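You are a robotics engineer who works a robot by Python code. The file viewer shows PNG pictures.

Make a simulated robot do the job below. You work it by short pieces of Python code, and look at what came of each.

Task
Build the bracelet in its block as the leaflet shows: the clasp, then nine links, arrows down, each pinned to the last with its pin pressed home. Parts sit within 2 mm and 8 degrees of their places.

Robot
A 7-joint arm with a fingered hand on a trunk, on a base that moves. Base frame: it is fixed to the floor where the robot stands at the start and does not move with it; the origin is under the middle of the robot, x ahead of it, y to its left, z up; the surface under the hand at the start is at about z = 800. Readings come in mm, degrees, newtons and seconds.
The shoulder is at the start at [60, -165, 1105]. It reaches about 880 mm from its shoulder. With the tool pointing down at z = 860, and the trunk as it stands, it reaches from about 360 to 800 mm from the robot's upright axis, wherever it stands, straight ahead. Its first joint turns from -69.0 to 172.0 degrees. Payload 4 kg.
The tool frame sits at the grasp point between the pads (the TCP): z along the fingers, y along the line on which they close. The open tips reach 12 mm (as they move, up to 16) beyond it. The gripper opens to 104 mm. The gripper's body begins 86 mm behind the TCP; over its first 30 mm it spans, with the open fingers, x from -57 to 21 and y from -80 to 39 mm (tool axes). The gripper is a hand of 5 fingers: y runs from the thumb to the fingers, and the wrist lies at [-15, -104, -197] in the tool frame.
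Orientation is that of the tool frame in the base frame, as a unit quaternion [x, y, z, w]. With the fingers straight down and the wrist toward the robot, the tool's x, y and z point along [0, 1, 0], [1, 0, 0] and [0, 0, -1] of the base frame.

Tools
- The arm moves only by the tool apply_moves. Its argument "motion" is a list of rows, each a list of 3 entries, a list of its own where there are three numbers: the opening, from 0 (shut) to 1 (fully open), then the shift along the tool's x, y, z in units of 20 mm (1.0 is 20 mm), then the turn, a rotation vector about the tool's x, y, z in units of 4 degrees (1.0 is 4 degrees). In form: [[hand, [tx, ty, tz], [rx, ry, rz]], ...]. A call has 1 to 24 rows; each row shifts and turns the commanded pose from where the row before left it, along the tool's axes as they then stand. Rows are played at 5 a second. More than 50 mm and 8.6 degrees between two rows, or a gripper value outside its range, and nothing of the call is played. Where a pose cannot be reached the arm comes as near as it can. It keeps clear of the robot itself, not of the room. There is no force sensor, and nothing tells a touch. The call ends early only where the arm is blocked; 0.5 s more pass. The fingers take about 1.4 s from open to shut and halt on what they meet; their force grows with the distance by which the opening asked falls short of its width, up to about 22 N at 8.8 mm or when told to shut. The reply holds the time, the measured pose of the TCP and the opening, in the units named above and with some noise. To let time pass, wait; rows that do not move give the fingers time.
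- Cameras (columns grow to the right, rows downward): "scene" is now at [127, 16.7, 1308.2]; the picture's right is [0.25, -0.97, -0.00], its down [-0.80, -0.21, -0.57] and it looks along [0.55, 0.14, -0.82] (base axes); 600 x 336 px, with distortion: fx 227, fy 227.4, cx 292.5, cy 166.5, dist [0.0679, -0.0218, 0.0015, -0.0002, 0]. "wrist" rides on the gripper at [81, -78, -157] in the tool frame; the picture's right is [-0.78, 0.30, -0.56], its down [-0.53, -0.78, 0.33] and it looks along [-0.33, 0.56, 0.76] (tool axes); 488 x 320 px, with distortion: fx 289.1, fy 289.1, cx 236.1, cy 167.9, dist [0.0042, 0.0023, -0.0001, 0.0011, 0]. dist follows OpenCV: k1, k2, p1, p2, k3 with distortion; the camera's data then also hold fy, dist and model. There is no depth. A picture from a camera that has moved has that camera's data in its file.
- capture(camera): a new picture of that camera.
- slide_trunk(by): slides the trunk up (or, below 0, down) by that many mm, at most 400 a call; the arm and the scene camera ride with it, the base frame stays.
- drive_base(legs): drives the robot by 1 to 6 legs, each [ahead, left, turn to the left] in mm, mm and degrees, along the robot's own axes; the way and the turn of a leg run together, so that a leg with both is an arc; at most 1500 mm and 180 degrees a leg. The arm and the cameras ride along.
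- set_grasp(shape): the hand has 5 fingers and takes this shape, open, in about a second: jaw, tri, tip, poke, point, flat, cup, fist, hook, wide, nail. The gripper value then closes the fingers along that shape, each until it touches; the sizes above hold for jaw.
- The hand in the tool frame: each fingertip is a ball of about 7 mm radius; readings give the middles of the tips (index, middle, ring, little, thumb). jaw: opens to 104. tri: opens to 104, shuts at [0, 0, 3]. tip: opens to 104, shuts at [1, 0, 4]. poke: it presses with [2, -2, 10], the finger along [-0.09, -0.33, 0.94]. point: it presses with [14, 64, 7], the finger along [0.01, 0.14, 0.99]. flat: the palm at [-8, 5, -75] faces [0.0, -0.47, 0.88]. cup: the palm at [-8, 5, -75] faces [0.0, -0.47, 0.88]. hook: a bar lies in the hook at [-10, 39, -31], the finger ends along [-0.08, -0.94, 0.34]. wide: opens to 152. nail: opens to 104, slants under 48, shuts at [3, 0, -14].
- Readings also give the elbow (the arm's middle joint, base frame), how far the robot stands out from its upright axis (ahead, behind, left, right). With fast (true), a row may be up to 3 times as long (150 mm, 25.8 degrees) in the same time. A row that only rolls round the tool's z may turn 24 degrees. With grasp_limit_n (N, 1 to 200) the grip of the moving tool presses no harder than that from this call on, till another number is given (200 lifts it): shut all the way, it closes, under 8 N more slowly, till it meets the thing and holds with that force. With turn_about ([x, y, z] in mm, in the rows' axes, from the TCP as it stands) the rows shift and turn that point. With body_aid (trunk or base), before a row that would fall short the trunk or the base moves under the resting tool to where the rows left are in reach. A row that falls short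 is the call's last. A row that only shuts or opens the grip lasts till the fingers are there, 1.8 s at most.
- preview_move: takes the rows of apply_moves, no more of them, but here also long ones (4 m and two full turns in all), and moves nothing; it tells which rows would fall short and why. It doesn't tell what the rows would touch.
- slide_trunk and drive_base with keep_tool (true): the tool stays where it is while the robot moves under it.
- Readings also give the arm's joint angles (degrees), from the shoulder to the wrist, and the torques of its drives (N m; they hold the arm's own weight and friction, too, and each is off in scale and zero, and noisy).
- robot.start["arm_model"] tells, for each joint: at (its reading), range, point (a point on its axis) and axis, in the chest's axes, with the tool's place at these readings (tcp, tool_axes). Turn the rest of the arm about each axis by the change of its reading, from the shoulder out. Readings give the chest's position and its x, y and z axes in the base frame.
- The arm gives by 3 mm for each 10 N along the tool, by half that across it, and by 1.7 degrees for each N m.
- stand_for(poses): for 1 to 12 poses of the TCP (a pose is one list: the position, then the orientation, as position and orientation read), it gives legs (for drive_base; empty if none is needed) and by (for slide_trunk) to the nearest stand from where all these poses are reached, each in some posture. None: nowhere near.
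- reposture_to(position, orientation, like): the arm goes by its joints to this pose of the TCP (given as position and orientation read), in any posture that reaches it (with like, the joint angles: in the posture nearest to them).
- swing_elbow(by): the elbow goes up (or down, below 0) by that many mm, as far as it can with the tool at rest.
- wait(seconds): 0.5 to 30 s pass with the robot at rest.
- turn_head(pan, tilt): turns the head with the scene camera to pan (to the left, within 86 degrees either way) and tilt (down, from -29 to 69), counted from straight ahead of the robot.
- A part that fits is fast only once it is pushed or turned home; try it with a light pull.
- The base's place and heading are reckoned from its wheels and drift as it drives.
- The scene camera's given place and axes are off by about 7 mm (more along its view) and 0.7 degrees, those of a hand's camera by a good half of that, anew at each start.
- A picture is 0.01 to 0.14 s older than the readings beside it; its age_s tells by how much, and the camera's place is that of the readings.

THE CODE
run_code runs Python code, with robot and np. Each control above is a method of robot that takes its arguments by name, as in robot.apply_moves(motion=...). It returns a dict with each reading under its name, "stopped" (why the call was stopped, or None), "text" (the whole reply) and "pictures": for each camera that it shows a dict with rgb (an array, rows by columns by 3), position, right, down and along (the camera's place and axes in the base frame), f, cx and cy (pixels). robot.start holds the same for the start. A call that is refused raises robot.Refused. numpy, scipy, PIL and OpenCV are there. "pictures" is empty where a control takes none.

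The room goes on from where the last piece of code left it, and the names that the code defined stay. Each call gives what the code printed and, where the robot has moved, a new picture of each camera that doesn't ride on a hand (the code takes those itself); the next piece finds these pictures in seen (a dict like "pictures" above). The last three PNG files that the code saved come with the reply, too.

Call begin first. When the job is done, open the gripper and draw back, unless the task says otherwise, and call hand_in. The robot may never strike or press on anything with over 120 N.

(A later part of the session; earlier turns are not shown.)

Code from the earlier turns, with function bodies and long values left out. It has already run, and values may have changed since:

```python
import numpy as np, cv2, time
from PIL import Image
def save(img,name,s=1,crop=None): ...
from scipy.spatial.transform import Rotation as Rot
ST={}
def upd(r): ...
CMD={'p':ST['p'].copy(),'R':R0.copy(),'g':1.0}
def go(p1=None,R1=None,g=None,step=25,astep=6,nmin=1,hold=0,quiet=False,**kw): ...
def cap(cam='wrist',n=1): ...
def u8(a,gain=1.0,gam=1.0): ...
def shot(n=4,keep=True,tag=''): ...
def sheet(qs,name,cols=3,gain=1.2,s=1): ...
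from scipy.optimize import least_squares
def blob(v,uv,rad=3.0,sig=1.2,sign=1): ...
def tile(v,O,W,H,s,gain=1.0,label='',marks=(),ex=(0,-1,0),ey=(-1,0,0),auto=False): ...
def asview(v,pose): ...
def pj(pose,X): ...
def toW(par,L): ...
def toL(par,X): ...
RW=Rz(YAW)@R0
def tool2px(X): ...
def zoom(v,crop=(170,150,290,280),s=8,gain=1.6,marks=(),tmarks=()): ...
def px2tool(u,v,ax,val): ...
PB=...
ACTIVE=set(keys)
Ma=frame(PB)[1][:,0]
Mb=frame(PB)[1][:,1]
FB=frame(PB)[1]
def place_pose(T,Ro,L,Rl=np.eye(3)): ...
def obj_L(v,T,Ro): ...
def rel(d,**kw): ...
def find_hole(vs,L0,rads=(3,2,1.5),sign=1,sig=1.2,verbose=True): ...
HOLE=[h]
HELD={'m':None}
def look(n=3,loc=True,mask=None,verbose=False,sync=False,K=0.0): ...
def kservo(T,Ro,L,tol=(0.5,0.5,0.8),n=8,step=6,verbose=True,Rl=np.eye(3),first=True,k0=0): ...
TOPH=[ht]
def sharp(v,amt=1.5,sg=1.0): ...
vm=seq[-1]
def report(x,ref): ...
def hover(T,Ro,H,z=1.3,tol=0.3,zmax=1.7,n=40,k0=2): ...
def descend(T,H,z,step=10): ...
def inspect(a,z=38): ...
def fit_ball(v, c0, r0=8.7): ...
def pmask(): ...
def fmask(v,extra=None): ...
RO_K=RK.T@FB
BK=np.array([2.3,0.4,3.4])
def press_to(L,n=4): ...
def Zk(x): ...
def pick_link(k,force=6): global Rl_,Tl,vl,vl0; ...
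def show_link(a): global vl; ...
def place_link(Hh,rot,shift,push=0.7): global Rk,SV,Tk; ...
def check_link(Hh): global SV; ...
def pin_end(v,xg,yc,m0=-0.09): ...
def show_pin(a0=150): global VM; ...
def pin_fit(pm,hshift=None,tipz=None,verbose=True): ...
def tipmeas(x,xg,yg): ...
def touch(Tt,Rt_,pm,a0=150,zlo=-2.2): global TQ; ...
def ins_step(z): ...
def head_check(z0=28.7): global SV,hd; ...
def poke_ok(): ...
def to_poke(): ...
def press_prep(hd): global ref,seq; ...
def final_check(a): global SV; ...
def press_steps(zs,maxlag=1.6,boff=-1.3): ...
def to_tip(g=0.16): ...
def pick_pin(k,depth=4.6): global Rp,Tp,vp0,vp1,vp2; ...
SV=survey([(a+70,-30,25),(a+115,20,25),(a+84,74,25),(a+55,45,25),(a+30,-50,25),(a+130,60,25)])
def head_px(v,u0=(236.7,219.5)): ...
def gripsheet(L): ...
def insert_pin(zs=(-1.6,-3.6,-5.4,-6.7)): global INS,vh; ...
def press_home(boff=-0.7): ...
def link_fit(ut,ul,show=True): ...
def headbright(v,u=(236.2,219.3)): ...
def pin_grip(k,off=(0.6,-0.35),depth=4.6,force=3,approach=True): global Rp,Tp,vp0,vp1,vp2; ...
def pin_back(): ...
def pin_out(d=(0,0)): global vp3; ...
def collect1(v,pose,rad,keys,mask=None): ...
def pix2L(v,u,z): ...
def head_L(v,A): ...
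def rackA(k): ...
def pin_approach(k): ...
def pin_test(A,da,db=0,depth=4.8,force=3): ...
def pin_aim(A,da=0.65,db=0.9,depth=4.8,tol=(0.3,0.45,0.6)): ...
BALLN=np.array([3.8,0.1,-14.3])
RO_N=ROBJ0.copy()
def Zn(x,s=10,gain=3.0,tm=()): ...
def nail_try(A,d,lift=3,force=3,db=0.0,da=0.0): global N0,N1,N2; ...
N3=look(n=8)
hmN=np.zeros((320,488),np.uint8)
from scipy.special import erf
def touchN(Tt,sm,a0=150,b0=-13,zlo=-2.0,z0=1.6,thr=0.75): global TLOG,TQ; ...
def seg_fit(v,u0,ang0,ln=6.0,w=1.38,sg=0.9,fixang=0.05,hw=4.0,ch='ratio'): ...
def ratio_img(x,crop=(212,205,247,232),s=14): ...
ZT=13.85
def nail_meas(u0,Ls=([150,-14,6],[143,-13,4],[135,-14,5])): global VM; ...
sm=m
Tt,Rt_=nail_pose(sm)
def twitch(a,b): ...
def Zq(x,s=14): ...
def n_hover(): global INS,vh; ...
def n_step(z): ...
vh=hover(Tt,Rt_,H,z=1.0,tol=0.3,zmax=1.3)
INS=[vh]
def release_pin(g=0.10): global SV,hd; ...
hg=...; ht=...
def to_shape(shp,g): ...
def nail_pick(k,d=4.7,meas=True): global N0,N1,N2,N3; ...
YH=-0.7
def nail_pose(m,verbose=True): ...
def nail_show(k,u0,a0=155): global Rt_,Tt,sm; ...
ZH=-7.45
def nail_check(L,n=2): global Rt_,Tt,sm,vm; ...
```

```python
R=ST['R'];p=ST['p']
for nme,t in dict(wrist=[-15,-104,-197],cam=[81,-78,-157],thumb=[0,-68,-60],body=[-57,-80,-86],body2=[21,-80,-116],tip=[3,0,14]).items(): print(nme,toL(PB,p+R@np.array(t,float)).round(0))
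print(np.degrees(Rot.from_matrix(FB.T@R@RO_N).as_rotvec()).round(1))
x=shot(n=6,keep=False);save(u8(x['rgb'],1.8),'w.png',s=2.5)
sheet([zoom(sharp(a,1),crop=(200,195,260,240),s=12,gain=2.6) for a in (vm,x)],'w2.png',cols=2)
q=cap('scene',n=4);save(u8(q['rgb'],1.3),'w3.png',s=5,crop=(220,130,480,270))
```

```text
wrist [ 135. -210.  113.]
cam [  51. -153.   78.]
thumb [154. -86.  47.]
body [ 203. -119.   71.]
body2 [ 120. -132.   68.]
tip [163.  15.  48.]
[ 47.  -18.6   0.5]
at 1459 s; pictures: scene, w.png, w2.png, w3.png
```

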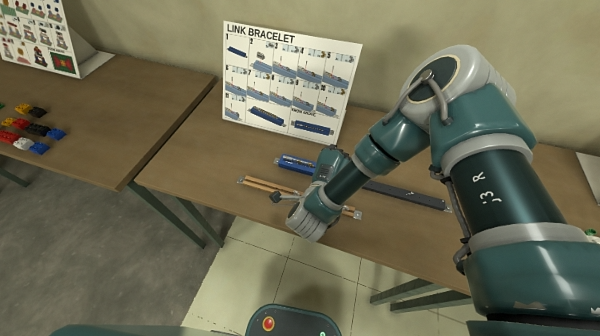

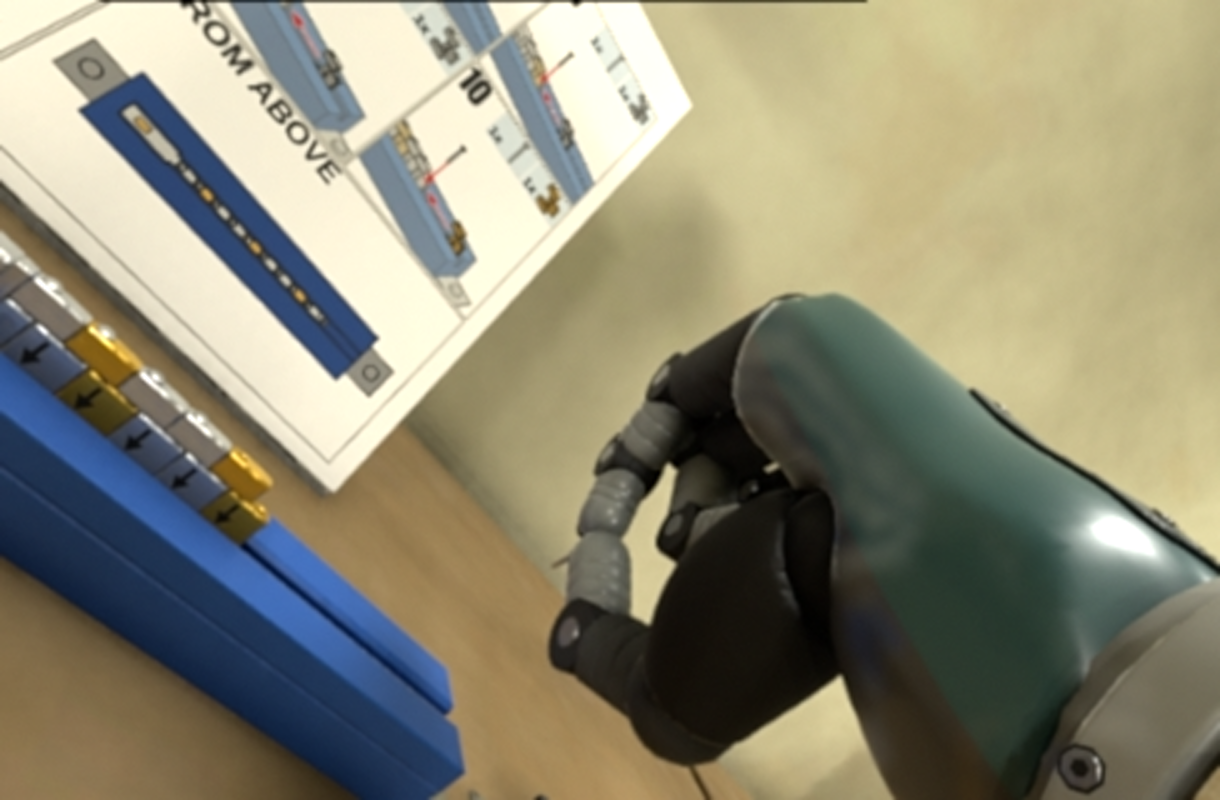

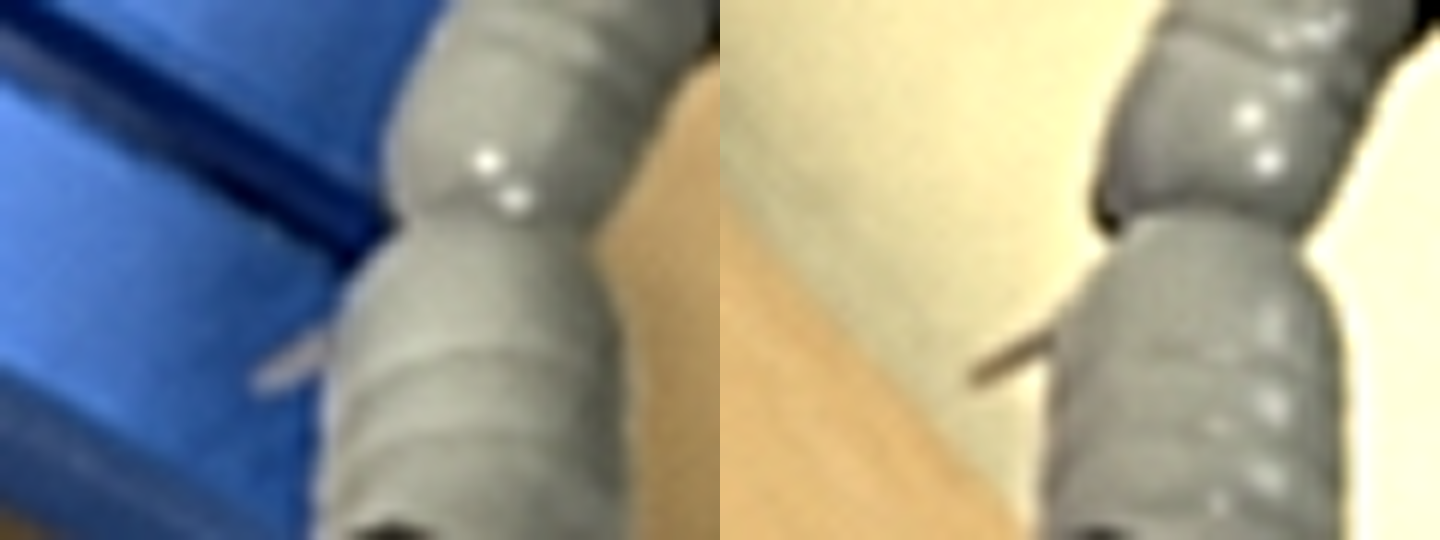

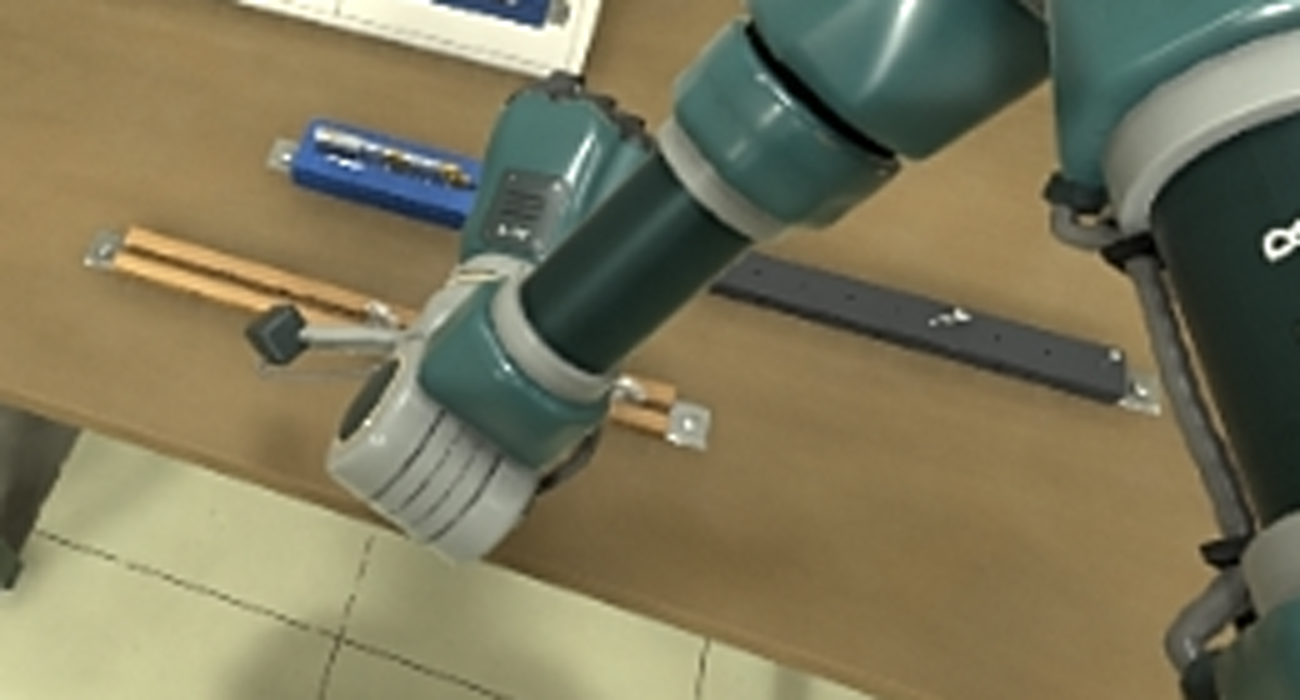

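```python
go(toW(PB,[160,-10,62]),RW,astep=5,quiet=True);x=look(n=2,sync=True);print(np.round(x['j']),x['L'].round(1))
def seg_fit(v,u0,ang0,ln=6.0,w=1.38,sg=0.9,fixang=0.05,hw=4.0,thumb=True,mx=5):
    a=v['rgb'].astype(np.float32);u0=np.array(u0[:2],float);us=u0.copy()
    im=a[...,0]/(a[...,2]+1)*100
    bad=np.zeros(im.shape,bool)
    if thumb:
        bad=cv2.morphologyEx((im>80).astype(np.uint8),cv2.MORPH_OPEN,np.ones((5,5),np.uint8));bad=cv2.dilate(bad,np.ones((5,5),np.uint8))>0
    for it in range(3):
        d=np.array([np.cos(ang0),np.sin(ang0)]);nn=np.array([-d[1],d[0]])
        yy,xx=np.mgrid[int(u0[1])-14:int(u0[1])+15,int(u0[0])-14:int(u0[0])+15];P=np.stack([xx.ravel(),yy.ravel()],1)-u0
        s=P@d;t=P@nn;m=(s>-4)&(s<ln)&(abs(t)<hw)&~bad[yy.ravel(),xx.ravel()];s=s[m];t=t[m];Y=im[yy.ravel()[m],xx.ravel()[m]]
        def res(x):
            tt=t-x[1]-x[2]*(s-x[0]);e=[0.5*(1+erf((tt-o)/sg/2**.5)) for o in(-w,w)];E=0.5*(1+erf((s-x[0])/1.1/2**.5))
            B=np.stack([np.ones_like(s),s,t,(e[0]-e[1])*E],1)
            return np.r_[(Y-B@np.linalg.lstsq(B,Y,rcond=None)[0]).ravel()/2,x[2]/fixang]
        r=least_squares(res,np.zeros(3),x_scale=[1,1,.1],bounds=([-2,-2,-.15],[2,2,.15]));x=r.x;u0=u0+d*x[0]+nn*x[1];ang0=ang0+x[2]
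    return np.array([u0[0],u0[1],ang0,np.sqrt(np.mean(r.fun**2))*2])
class Bad(Exception): pass
def nail_check(L,n=2):
    global sm,Tt,Rt_,vm
    tl=np.degrees(np.linalg.norm(Rot.from_matrix(Rt_@RO_N.T).as_rotvec()))
    if tl>22 or np.linalg.norm(Tt-[3.8,0,13.5])>9: raise Bad('model')
    kservo(Tt,Rt_,np.array(L,float),tol=(2,1.5,1.5),n=n,step=12,verbose=False);vm=look(n=8)
    m=seg_fit(vm,sm[:2],sm[2]);print('pin px',m.round(2),'change',(m[:2]-sm[:2]).round(2))
    Image.fromarray(zoom(sharp(vm,1),crop=(203,203,248,238),s=16,gain=2.6,tmarks=[px2tool(m[0],m[1],2,13)])).save('w.png')
    if np.linalg.norm(m[:2]-sm[:2])>3.5 or m[3]>5: raise Bad('fit')
    sm=m;Tt,Rt_=nail_pose(sm)
print(seg_fit(vm,(220.6,226.6),-0.55))
sm=seg_fit(vm,(220.6,226.6),-0.55);Tt,Rt_=nail_pose(sm)
```

```text
[ 104.   28. -128.  118. -134.   68.  -64.] [160.9 -10.8  60.7]
[221.17779312 226.60481869  -0.57602598   1.41191387]
tip [ 0.82 -2.83 13.62] head [ 3.26 -0.94 -7.46] tilt [-5.1 -6.6  0. ] chi [ 0.  -0.  -0.4 -0.5 -0.3 -0. ]
at 1463 s; pictures: scene
```

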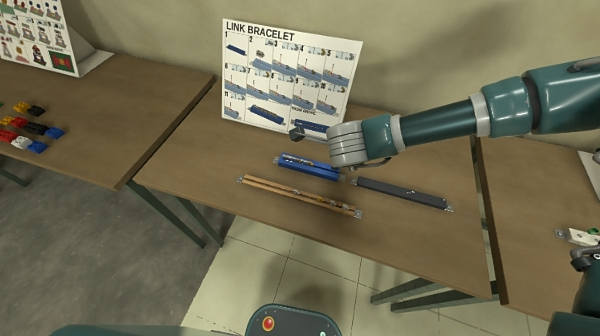

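```python
nail_check([155,-14,8],n=3);print(vm['dv'].round(2),vm['sd'].round(2));nail_check([152,-14,5])
touchN(Tt,sm,a0=152,z0=1.3,zlo=-1.0,thr=0.6)
```

```text
pin px [221.19 226.33  -0.61   1.57] change [ 0.01 -0.28]
tip [ 0.9  -2.65 13.59] head [ 3.6  -0.78 -7.45] tilt [-5.  -7.3  0. ] chi [-0.   0.  -0.1 -0.2 -0.1 -0. ]
[ 0.03  0.02  0.   -0.34 -0.09 -1.65] [0.07 0.05 0.1 ]
pin px [221.32 227.28  -0.59   1.35] change [0.12 0.95]
tip [ 0.56 -3.25 13.57] head [ 3.12 -0.99 -7.46] tilt [-6.1 -6.9  0. ] chi [ 0.   0.  -0.5 -0.7 -0.4 -0. ]
m0 [221.27 227.34  -0.58   1.59]
cmd 3.7 z 4.27 along,across [ 0. -0.] idx [0. 0.] thb [0. 0.] 17.96
cmd 1.3 z 0.66 along,across [0.02 0.03] idx [0.11 0.  ] thb [ 0.09 -0.06] 18.47
cmd 0.9 z 0.69 along,across [-0.05  0.09] idx [0.11 0.03] thb [ 0.08 -0.05] 18.33
cmd 0.5 z 0.71 along,across [-0.06  0.02] idx [0.09 0.02] thb [ 0.08 -0.06] 18.29
cmd 0.1 z 0.7 along,across [-0.16  0.13] idx [0.12 0.01] thb [ 0.08 -0.08] 18.2
cmd -0.3 z -0.19 along,across [-0.11  0.19] idx [0.19 0.01] thb [0.54 0.2 ] 18.43
cmd -0.7 z -0.18 along,across [-0.19  0.21] idx [0.17 0.03] thb [0.55 0.23] 17.98
cmd 3.3 z 3.11 along,across [-0.16  0.19] idx [ 0.02 -0.02] thb [0.57 0.25] 18.0
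cmd 4.3 z 4.06 along,across [-0.2   0.16] idx [ 0.01 -0.01] thb [0.56 0.25] 17.92
at 1480 s; pictures: scene, w.png
```

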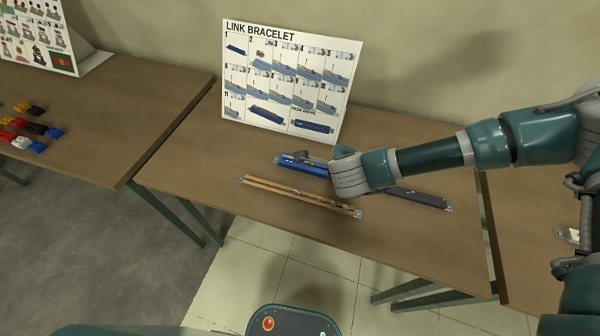

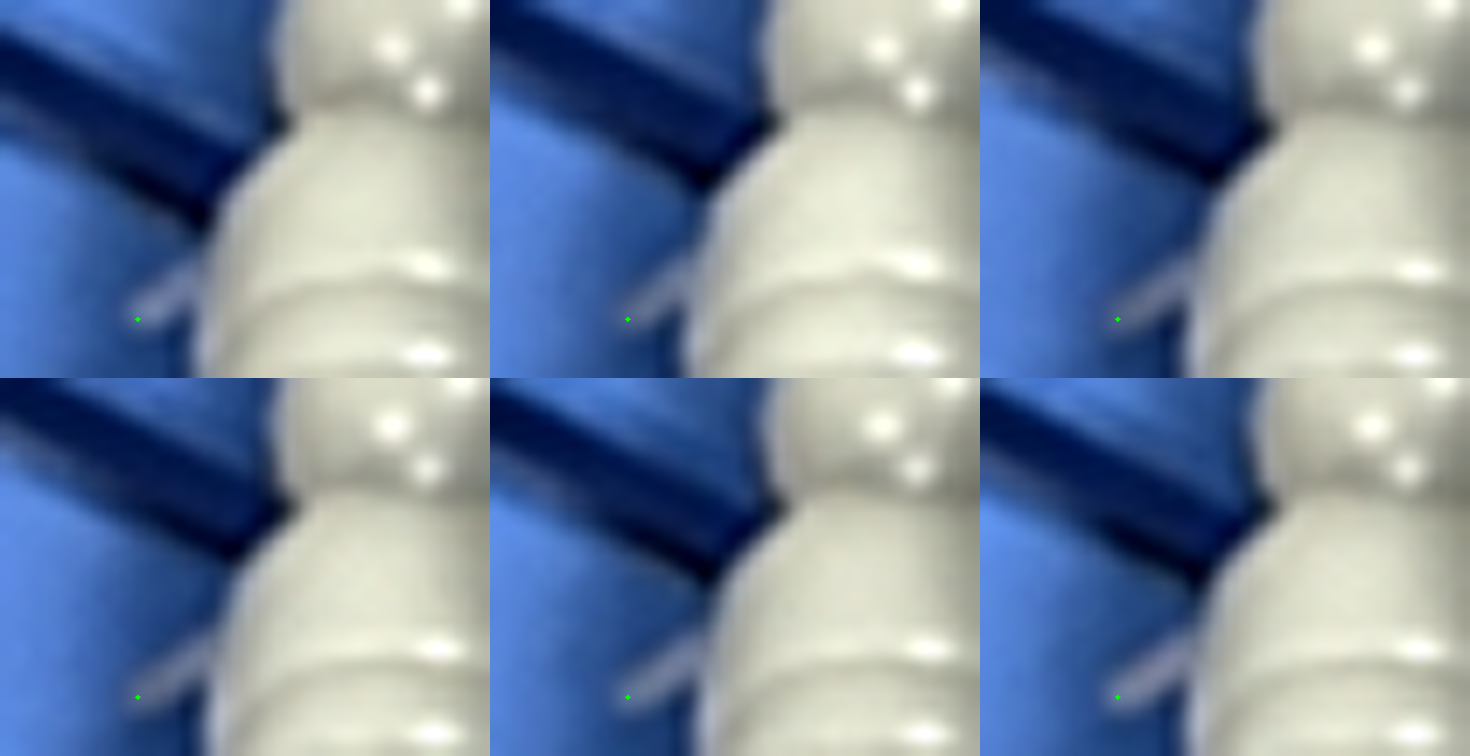

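```python
touchN(Tt,sm,a0=152,z0=-0.3,zlo=-2.0,thr=0.55)
```

```text
m0 [221.32 227.59  -0.61   1.39]
cmd 2.1 z 1.58 along,across [-0.    0.01] idx [0. 0.] thb [0. 0.] 18.43
cmd -0.3 z 0.13 along,across [ 0.1 -0. ] idx [0.07 0.01] thb [0.01 0.01] 18.16
cmd -0.7 z -0.16 along,across [0.38 0.27] idx [ 0.06 -0.  ] thb [0.05 0.01] 17.77
cmd -1.1 z -0.22 along,across [ 0.24 -0.09] idx [ 0.06 -0.02] thb [ 0.07 -0.03] 17.76
cmd -1.5 z -0.24 along,across [ 0.31 -0.22] idx [ 0.13 -0.14] thb [-0.14 -0.56] 16.77
cmd -1.9 z -0.23 along,across [ 0.17 -0.31] idx [ 0.15 -0.15] thb [-0.14 -0.56] 16.36
cmd 1.7 z 1.92 along,across [ 0.94 -0.3 ] idx [ 0.   -0.12] thb [-0.47 -0.75] 18.35
cmd 2.7 z 2.99 along,across [ 0.83 -0.3 ] idx [-0.04 -0.13] thb [-0.42 -0.75] 18.11
at 1489 s; pictures: scene, w.png
```

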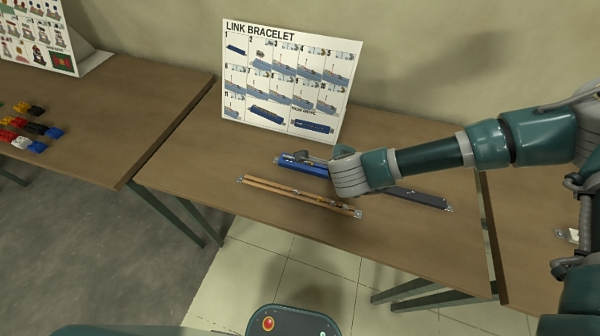

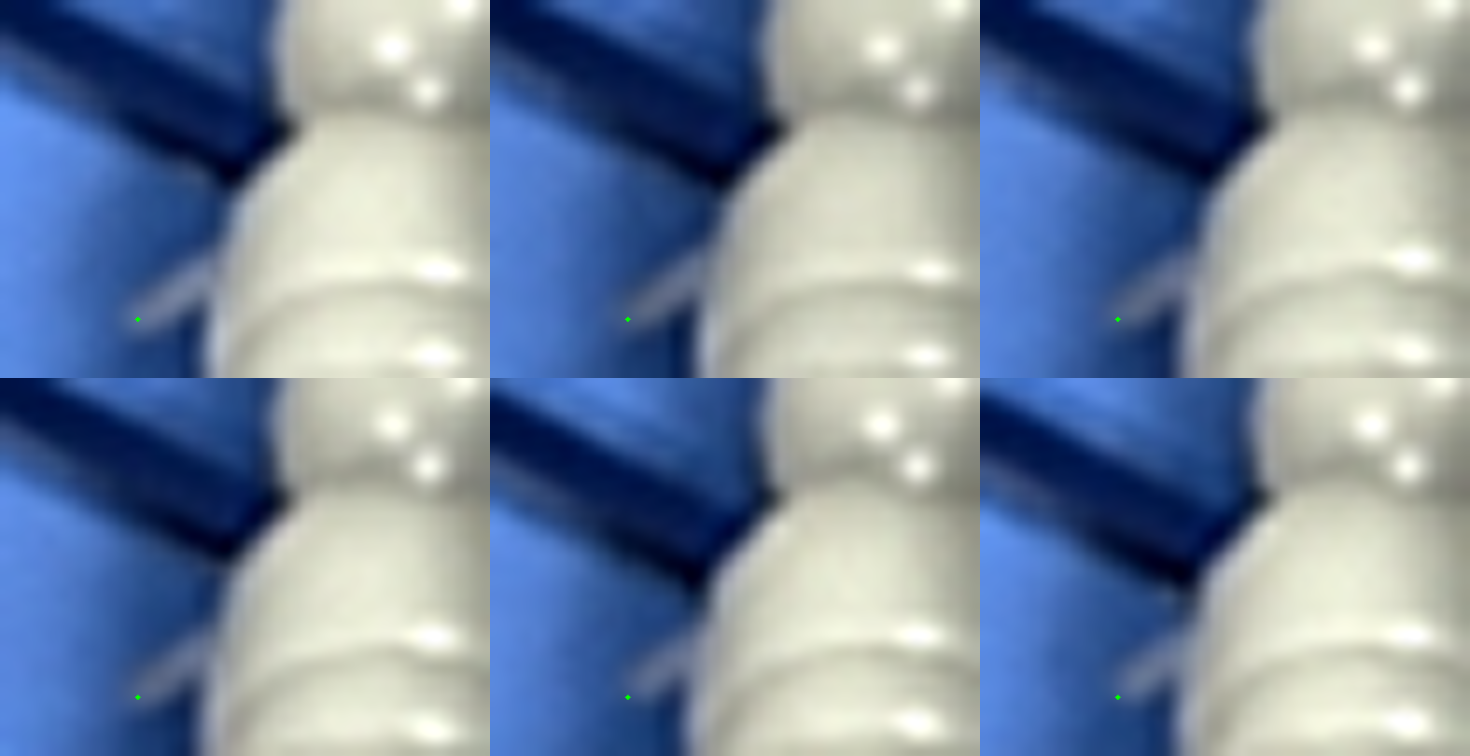

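```python
H=TOPH[-1].copy();H[2]=13.9;print(H)
sm=seg_fit(TQ[-1],(221.85,226.9),-0.6);Tt,Rt_=nail_pose(sm)
rel([0,0,6],step=6)
nail_check([135,-16,8]);nail_check([H[0]+18,-24,17])
def n_enter():
    global vh,INS
    rel([0,0,4],step=4)
    kservo(Tt,Rt_,H+[0,0,5],tol=(.8,.8,1),n=3,step=12)
    vh=hover(Tt,Rt_,H,z=1.1,tol=0.35,zmax=1.4);INS=[vh];tw=twitch(vm,vh);print('twitch',tw.round(2),(obj_L(vh,Tt,Rt_)[0]-H).round(2),vh['tq'][:3])
    ok=np.nanmax(abs(tw))<0.4
    if ok: n_step(-1.4)
    sheet([Zq(x,20) for x in INS],'w2.png',cols=2);return ok
print(n_enter())
```

```text
[83.35955859  0.03969823 13.9       ]
tip [ 0.29 -2.77 13.57] head [ 3.19 -0.96 -7.46] tilt [-4.9 -7.8  0. ] chi [-0.  -0.  -0.4 -0.6 -0.3 -0. ]
pin px [221.63 226.87  -0.67   0.74] change [-0.2   0.01]
tip [ 0.48 -2.89 13.48] head [ 3.76 -0.71 -7.45] tilt [-5.9 -8.9  0. ] chi [ 0. -0. -0. -0. -0. -0.]
pin px [221.42 226.89  -0.69   0.97] change [-0.21  0.02]
tip [ 0.64 -3.   13.46] head [ 3.94 -0.65 -7.45] tilt [-6.4 -8.9  0. ] chi [-0.  -0.   0.1  0.1  0.1  0. ]
 servo [[-0.6, -0.47, -1.8], [0.2, 0.6, -0.22]] rot [-0.1 -0.1 -0.3] sd [0.05 0.05 0.1 ]
 hover 1 [[-0.05, 0.16, 1.1]] mean [-0.05  0.16  1.1 ] sd [0. 0. 0.]
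twitch [-0.27 -0.05  0.14  0.23] [-0.11  0.1   1.13] [19.5, -0.26, 7.09]
-1.4 [-0.07 -0.2  -1.17] twitch [ 0.03 -0.03  0.02 -0.03] [19.66, 0.02, 7.22]
True
at 1500 s; pictures: scene, w.png, w2.png
```

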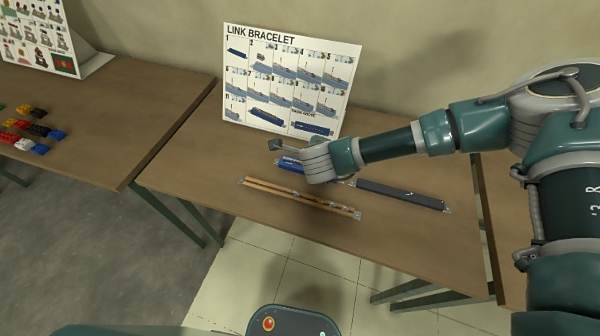

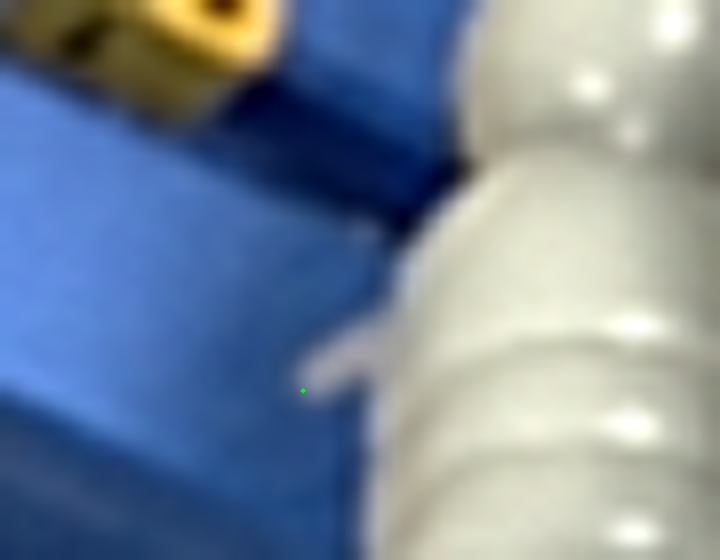

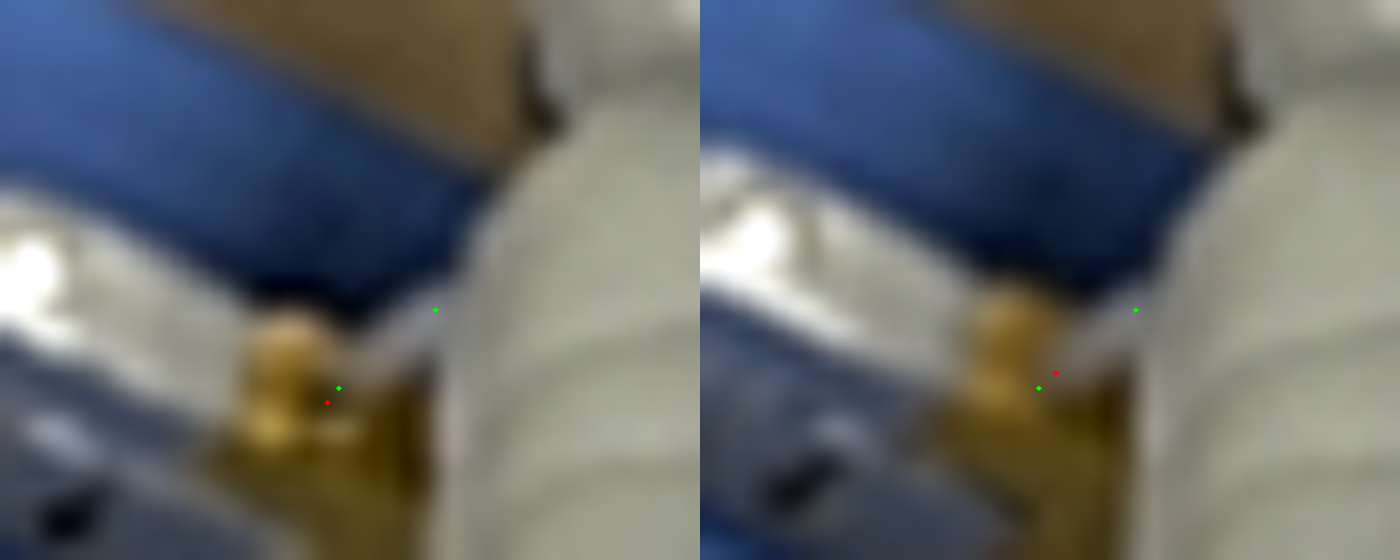

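```python
def n_down(zs=(-3.0,-4.6,-6.0,-6.8)):
    for z in zs:
        n_step(z);v=INS[-1];zz=(obj_L(v,Tt,Rt_)[0]-H)[2]
        if vh['tq'][0]-v['tq'][0]>1.3 or zz-z>1.6: print('stall');break
        if zz<-6.2: break
    return zz
zz=n_down()
if zz<-5: release_pin(0.12)
```

```text
-3.0 [ 0.01 -0.44 -2.6 ] twitch [ 0.01 -0.02  0.02 -0.03] [19.58, -0.13, 7.09]
-4.6 [ 0.09 -0.63 -4.22] twitch [-0.02 -0.01  0.03  0.01] [19.85, -0.06, 7.36]
-6.0 [-0.04 -0.46 -5.59] twitch [ 0.01 -0.08  0.14 -0.02] [18.76, 0.63, 6.37]
-6.8 [-0.13  0.04 -6.34] twitch [ 0.08 -0.13 -0.2  -0.27] [19.05, 0.47, 6.55]
hole [84.52  0.54 28.72] [0.26, 0.4, 0.7, 0.33]
at 1513 s; pictures: scene, w.png
```

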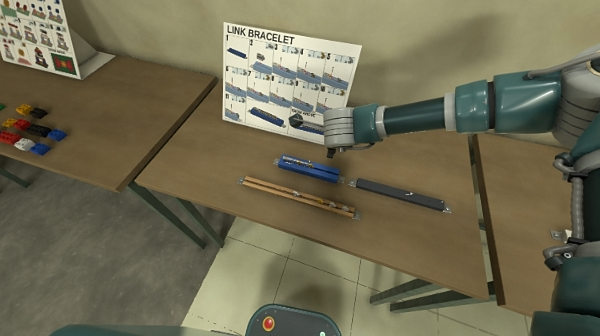

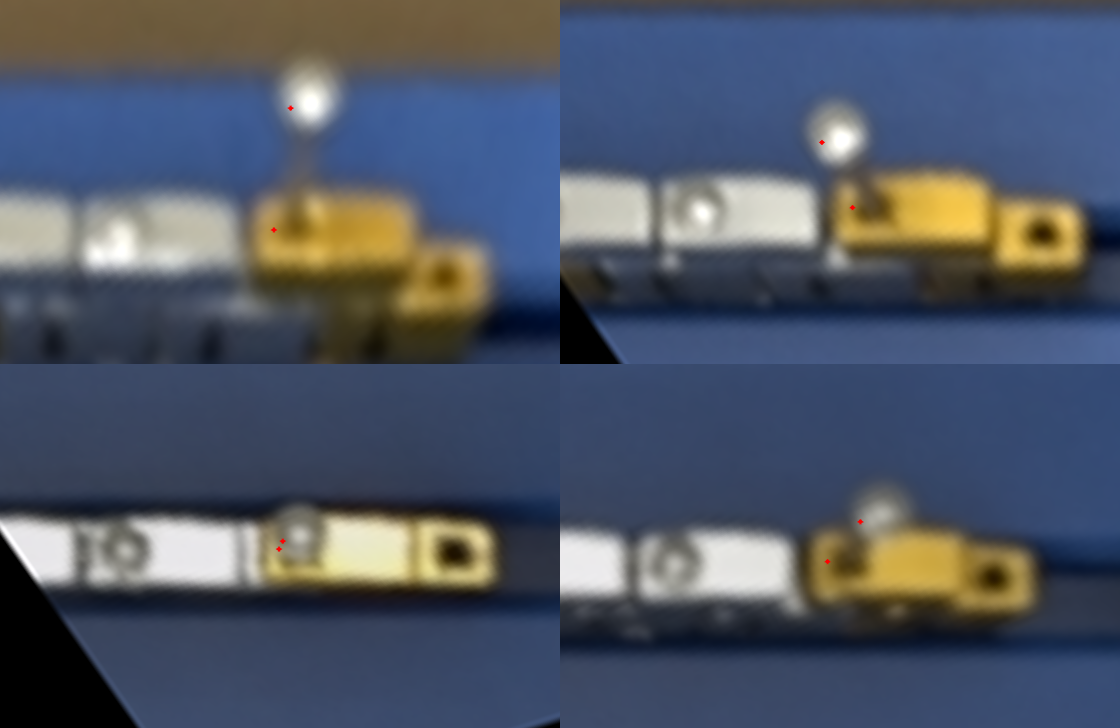

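```python
hg=find_hole(SV,[H[0]+13.3,0,7.7]);print(hg)
go(toW(PB,[125,10,75]),quiet=True);to_poke()
P_,R_=place_pose(BK,RO_K,[116,0,40]);go(P_,R_,quiet=True)
v=kservo(BK,RO_K,[111,0,9.0],tol=(0.8,0.7,0.8),n=6,step=8);ref=look(n=6);seq=[ref];print(np.round(ref['j']),ref['tips'][0])
def tongue_a(x,a0):
    b=blob(x,pj(x['pose'],toW(PB,[a0,0,7.6])),3);return None if not b else pix2L(x,b[:2],7.6).round(2)
print(tongue_a(ref,hg[0]))
for a in (108,107,106.2,105.5):
    x=press_to([a,0,9.0]);print('   tongue',tongue_a(x,hg[0]))
def Zk2(x): return zoom(sharp(x,1),crop=(185,185,250,240),s=9,gain=2.2,tmarks=[BK],marks=[toW(PB,H),toW(PB,[95.4,0,7.6])])
sheet([Zk2(x) for x in seq],'w.png',cols=3)
```

```text
hole [96.83 -0.06  7.74] [0.1, 0.16, 0.15, 0.11]
[96.82501662 -0.06117911  7.74324295]
 servo [[-1.06, 0.44, 0.79], [-0.88, 0.23, 0.41], [0.15, 0.4, -0.14]] rot [-0.   0.  -0.3] sd [0.05 0.09 0.12]
[  88.   18. -131.  113. -164.   83.  -44.] [2.  0.6 2.7]
[96.79 -0.13  7.6 ]
[108.   0.   9.] [108.15  -1.07   8.92] finger [-0.   -0.02] [2.  0.6 2.7] [18.89, 0.23, 6.22, 0.79]
   tongue [96.71 -0.38  7.6 ]
[107.   0.   9.] [106.92  -0.76   8.49] finger [ 0.03 -0.02] [2.  0.6 2.7] [18.53, 0.49, 6.13, 0.65]
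   tongue [96.62 -0.16  7.6 ]
[106.2   0.    9. ] [105.64  -0.34   9.08] finger [-0.02 -0.04] [2.  0.6 2.7] [18.66, 0.19, 6.22, 0.81]
   tongue [95.99 -0.06  7.6 ]
[105.5   0.    9. ] [104.43  -0.06   8.7 ] finger [ 0.02 -0.06] [2.  0.6 2.7] [18.97, 0.59, 6.15, 0.89]
   tongue None
at 1529 s; pictures: scene, w.png
```

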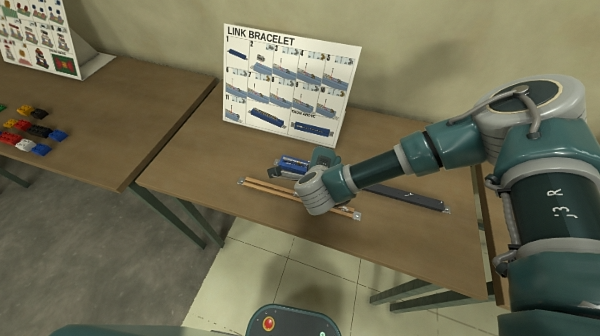

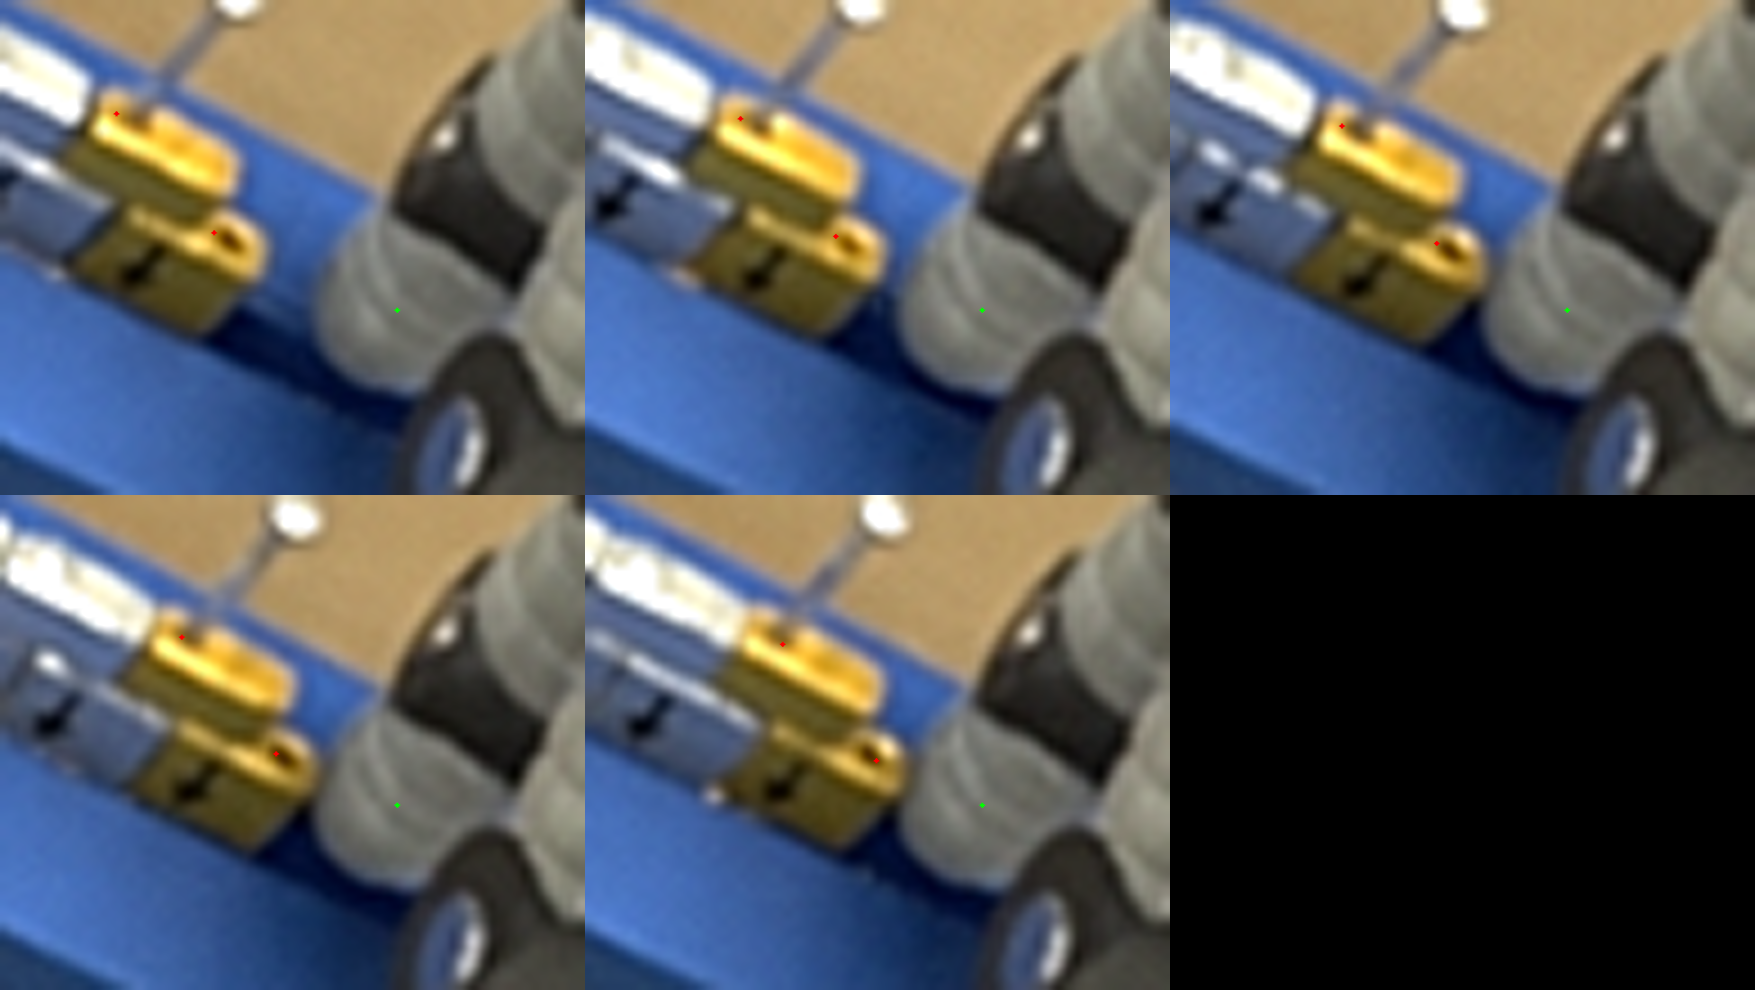

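```python
rel([6,0,1],step=3);rel([4,0,45],step=10)
head_check(28.7);hg=find_hole(SV,[H[0]+12,0,7.7])
```

```text
hole [82.75  0.64 28.95] [0.29, 0.26, 0.72, 0.4]
hole [95.05  0.21  7.56] [0.1, 0.04, 0.16, 0.04]
at 1538 s; pictures: scene, w.png
```

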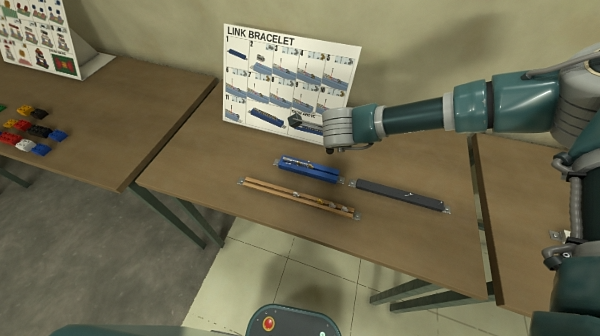

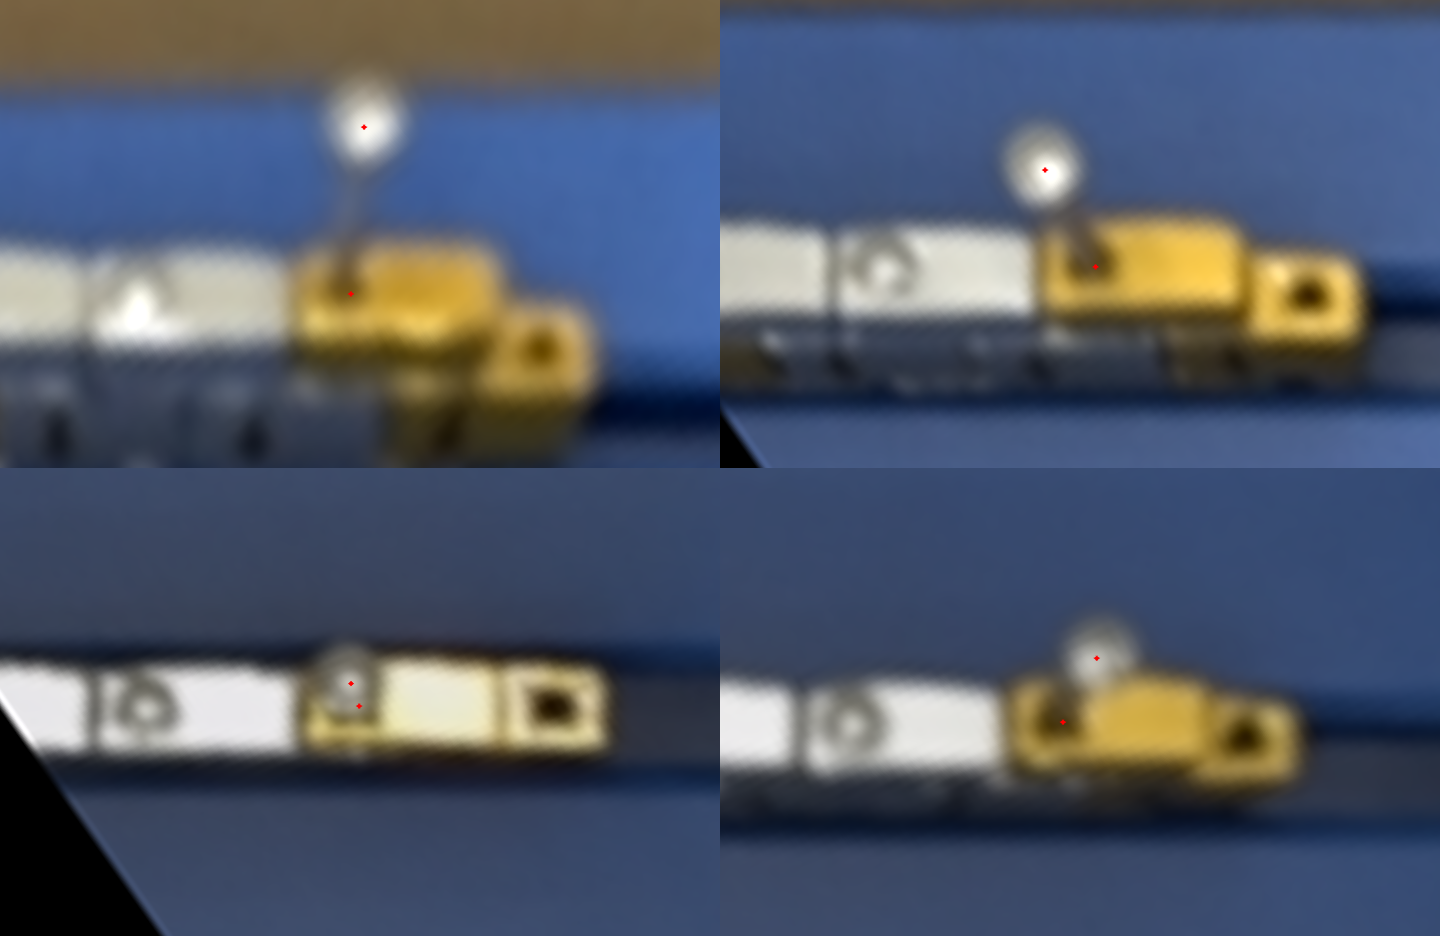

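```python
H=np.array([83.1,0.1,13.9])
def final_check(a):
    global SV
    SV=inspect(a,z=40)
    sheet([tile(asview(v,v['pose']),toW(PB,[a,0,13.9]),46,22,13,ex=Ma,ey=-Mb,auto=True,marks=[toW(PB,H)]) for v in SV],'w.png',cols=2)
    return find_hole(SV,[a+12,0,7.7])
def Zk(x): return zoom(sharp(x,1),crop=(200,200,250,250),s=7,gain=2.2,tmarks=[BK],marks=[toW(PB,H)])
print(press_home(boff=-0.5))
hg=final_check(H[0])
```

```text
servo [[-0.36, 2.11, -0.09], [-0.35, -0.55, 0.19]] rot [-0.3  0.1 -0.3] sd [0.05 0.07 0.12]
 servo [[0.28, 0.26, 0.07]] rot [-0.3  0.1 -0.4] sd [0.05 0.07 0.11]
[  91.   15. -128.  113. -158.   84.  -46.] [2.  0.6 2.7]
[82.75  0.49 35.  ] [84.04  0.91 35.74] finger [-0.38  1.63] [ 2.5 -1.5  3.1] [18.11, -0.29, 5.71, 0.48]
[82.85  0.34 33.3 ] [84.43 -0.34 33.99] finger [-0.02 -1.1 ] [2.2 1.8 4.3] [17.34, 0.27, 5.4, 0.73]
[82.95  0.18 31.5 ] [84.18  0.29 31.61] finger [ 0.65 -1.44] [1.9 2.  4. ] [17.64, 0.12, 5.67, 0.67]
[83.1  -0.23 29.  ] [83.26 -0.78 28.7 ] finger [-0.97  3.05] [ 2.1 -1.2  3.1] [18.19, 0.07, 5.93, 0.78]
[83.1 -0.4 26.5] [83.49 -0.85 27.41] finger [-1.42  3.94] [ 2.4 -2.   2. ] [16.89, 0.15, 5.19, 0.77]
[83.1 -0.4 24. ] [82.6  -0.53 26.  ] finger [ 1.52 -3.81] [2.4 2.2 3.2] [15.83, -0.22, 4.76, 0.57]
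[83.1 -0.4 22.5] [83.07 -0.39 25.59] finger [-1.37  3.82] [ 3.1 -1.9  2.1] [15.92, 0.43, 4.42, 0.63]
[83.1 -0.4 21. ] [82.85 -0.55 23.6 ] finger [-0.09  0.29] [1.7 1.8 2.5] [15.3, -0.05, 4.04, 0.82]
[83.1 -0.4 19.5] [83.35  0.24 22.22] finger [-0.37  1.62] [2.1 0.  3.4] [15.68, 0.29, 4.11, 0.62]
[83.1 -0.4 18.2] [83.31  0.21 20.89] finger [0.05 0.44] [1.4 0.6 3.2] [15.68, 0.34, 4.0, 0.81]
[83.1 -0.4 17. ] [82.73 -0.33 19.97] finger [0.13 0.29] [1.4 0.6 3.2] [14.97, 0.23, 4.02, 0.51]
[83.1 -0.4 16. ] [82.72 -0.31 19.7 ] finger [0.12 0.19] [ 1.7 -0.7  3.1] [14.93, -0.41, 4.04, 0.66]
(True, np.float64(19.702858189616677))
hole [95.39 -0.21  7.51] [0.1, 0.15, 0.05, 0.18]
at 1569 s; pictures: scene, w2.png, w.png
```

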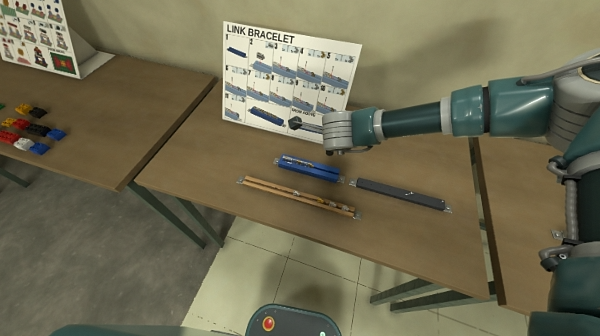

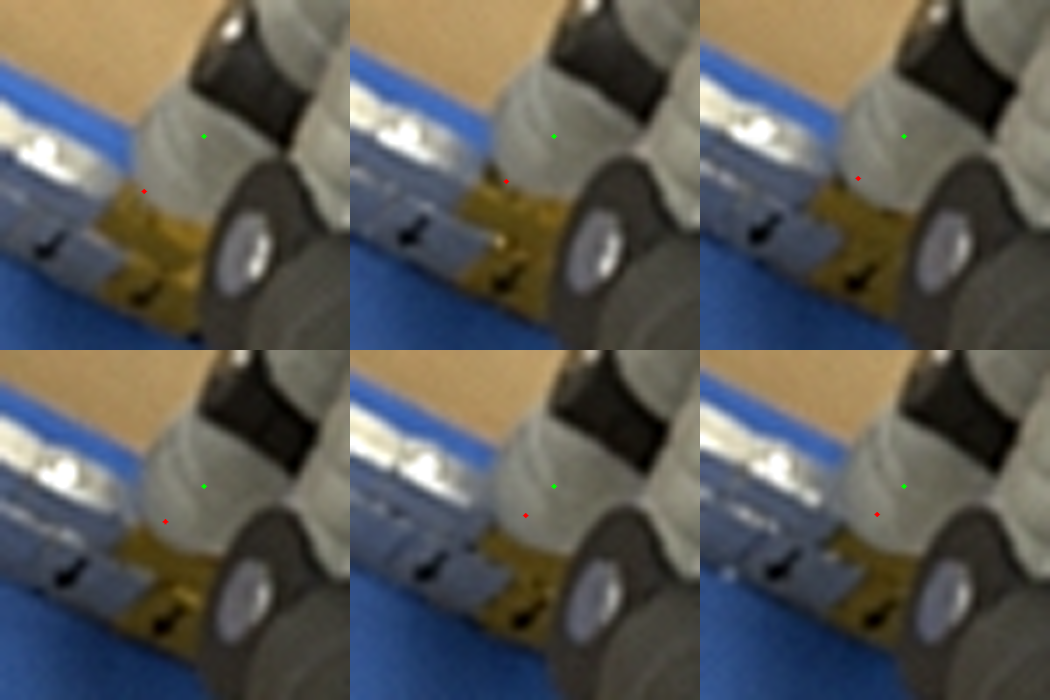

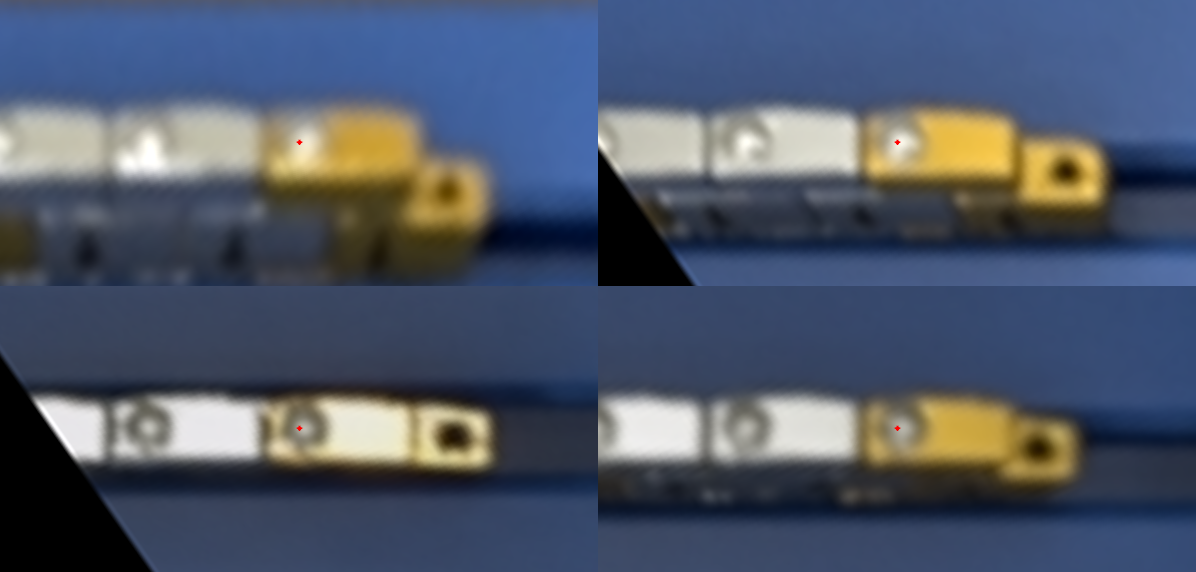

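```python
HOLE[-1]=hg
to_tip()
pick_link(4)
show_link(HOLE[-1][0]+20)
```

```text
[[0.5, 14.6, 3.6], [-8.0, -3.9, -47.1], [-24.8, -7.2, -54.4], [-36.4, -8.0, -61.5], [-0.1, -16.3, 3.1]]
 servo [[-0.31, -0.07, 2.5], [-0.05, -0.44, 0.5]] rot [ 0.1  0.1 -0.4] sd [0.07 0.06 0.15]
 servo [[0.48, 1.03, -1.19], [0.52, 0.87, -0.37], [-0.34, 0.1, 0.47]] rot [ 0.   0.2 -0.4] sd [0.07 0.07 0.16]
[ 1.9  6.   4.1 -0.6 -9.   1.3] 3.0
at 1590 s; pictures: scene, w.png
```

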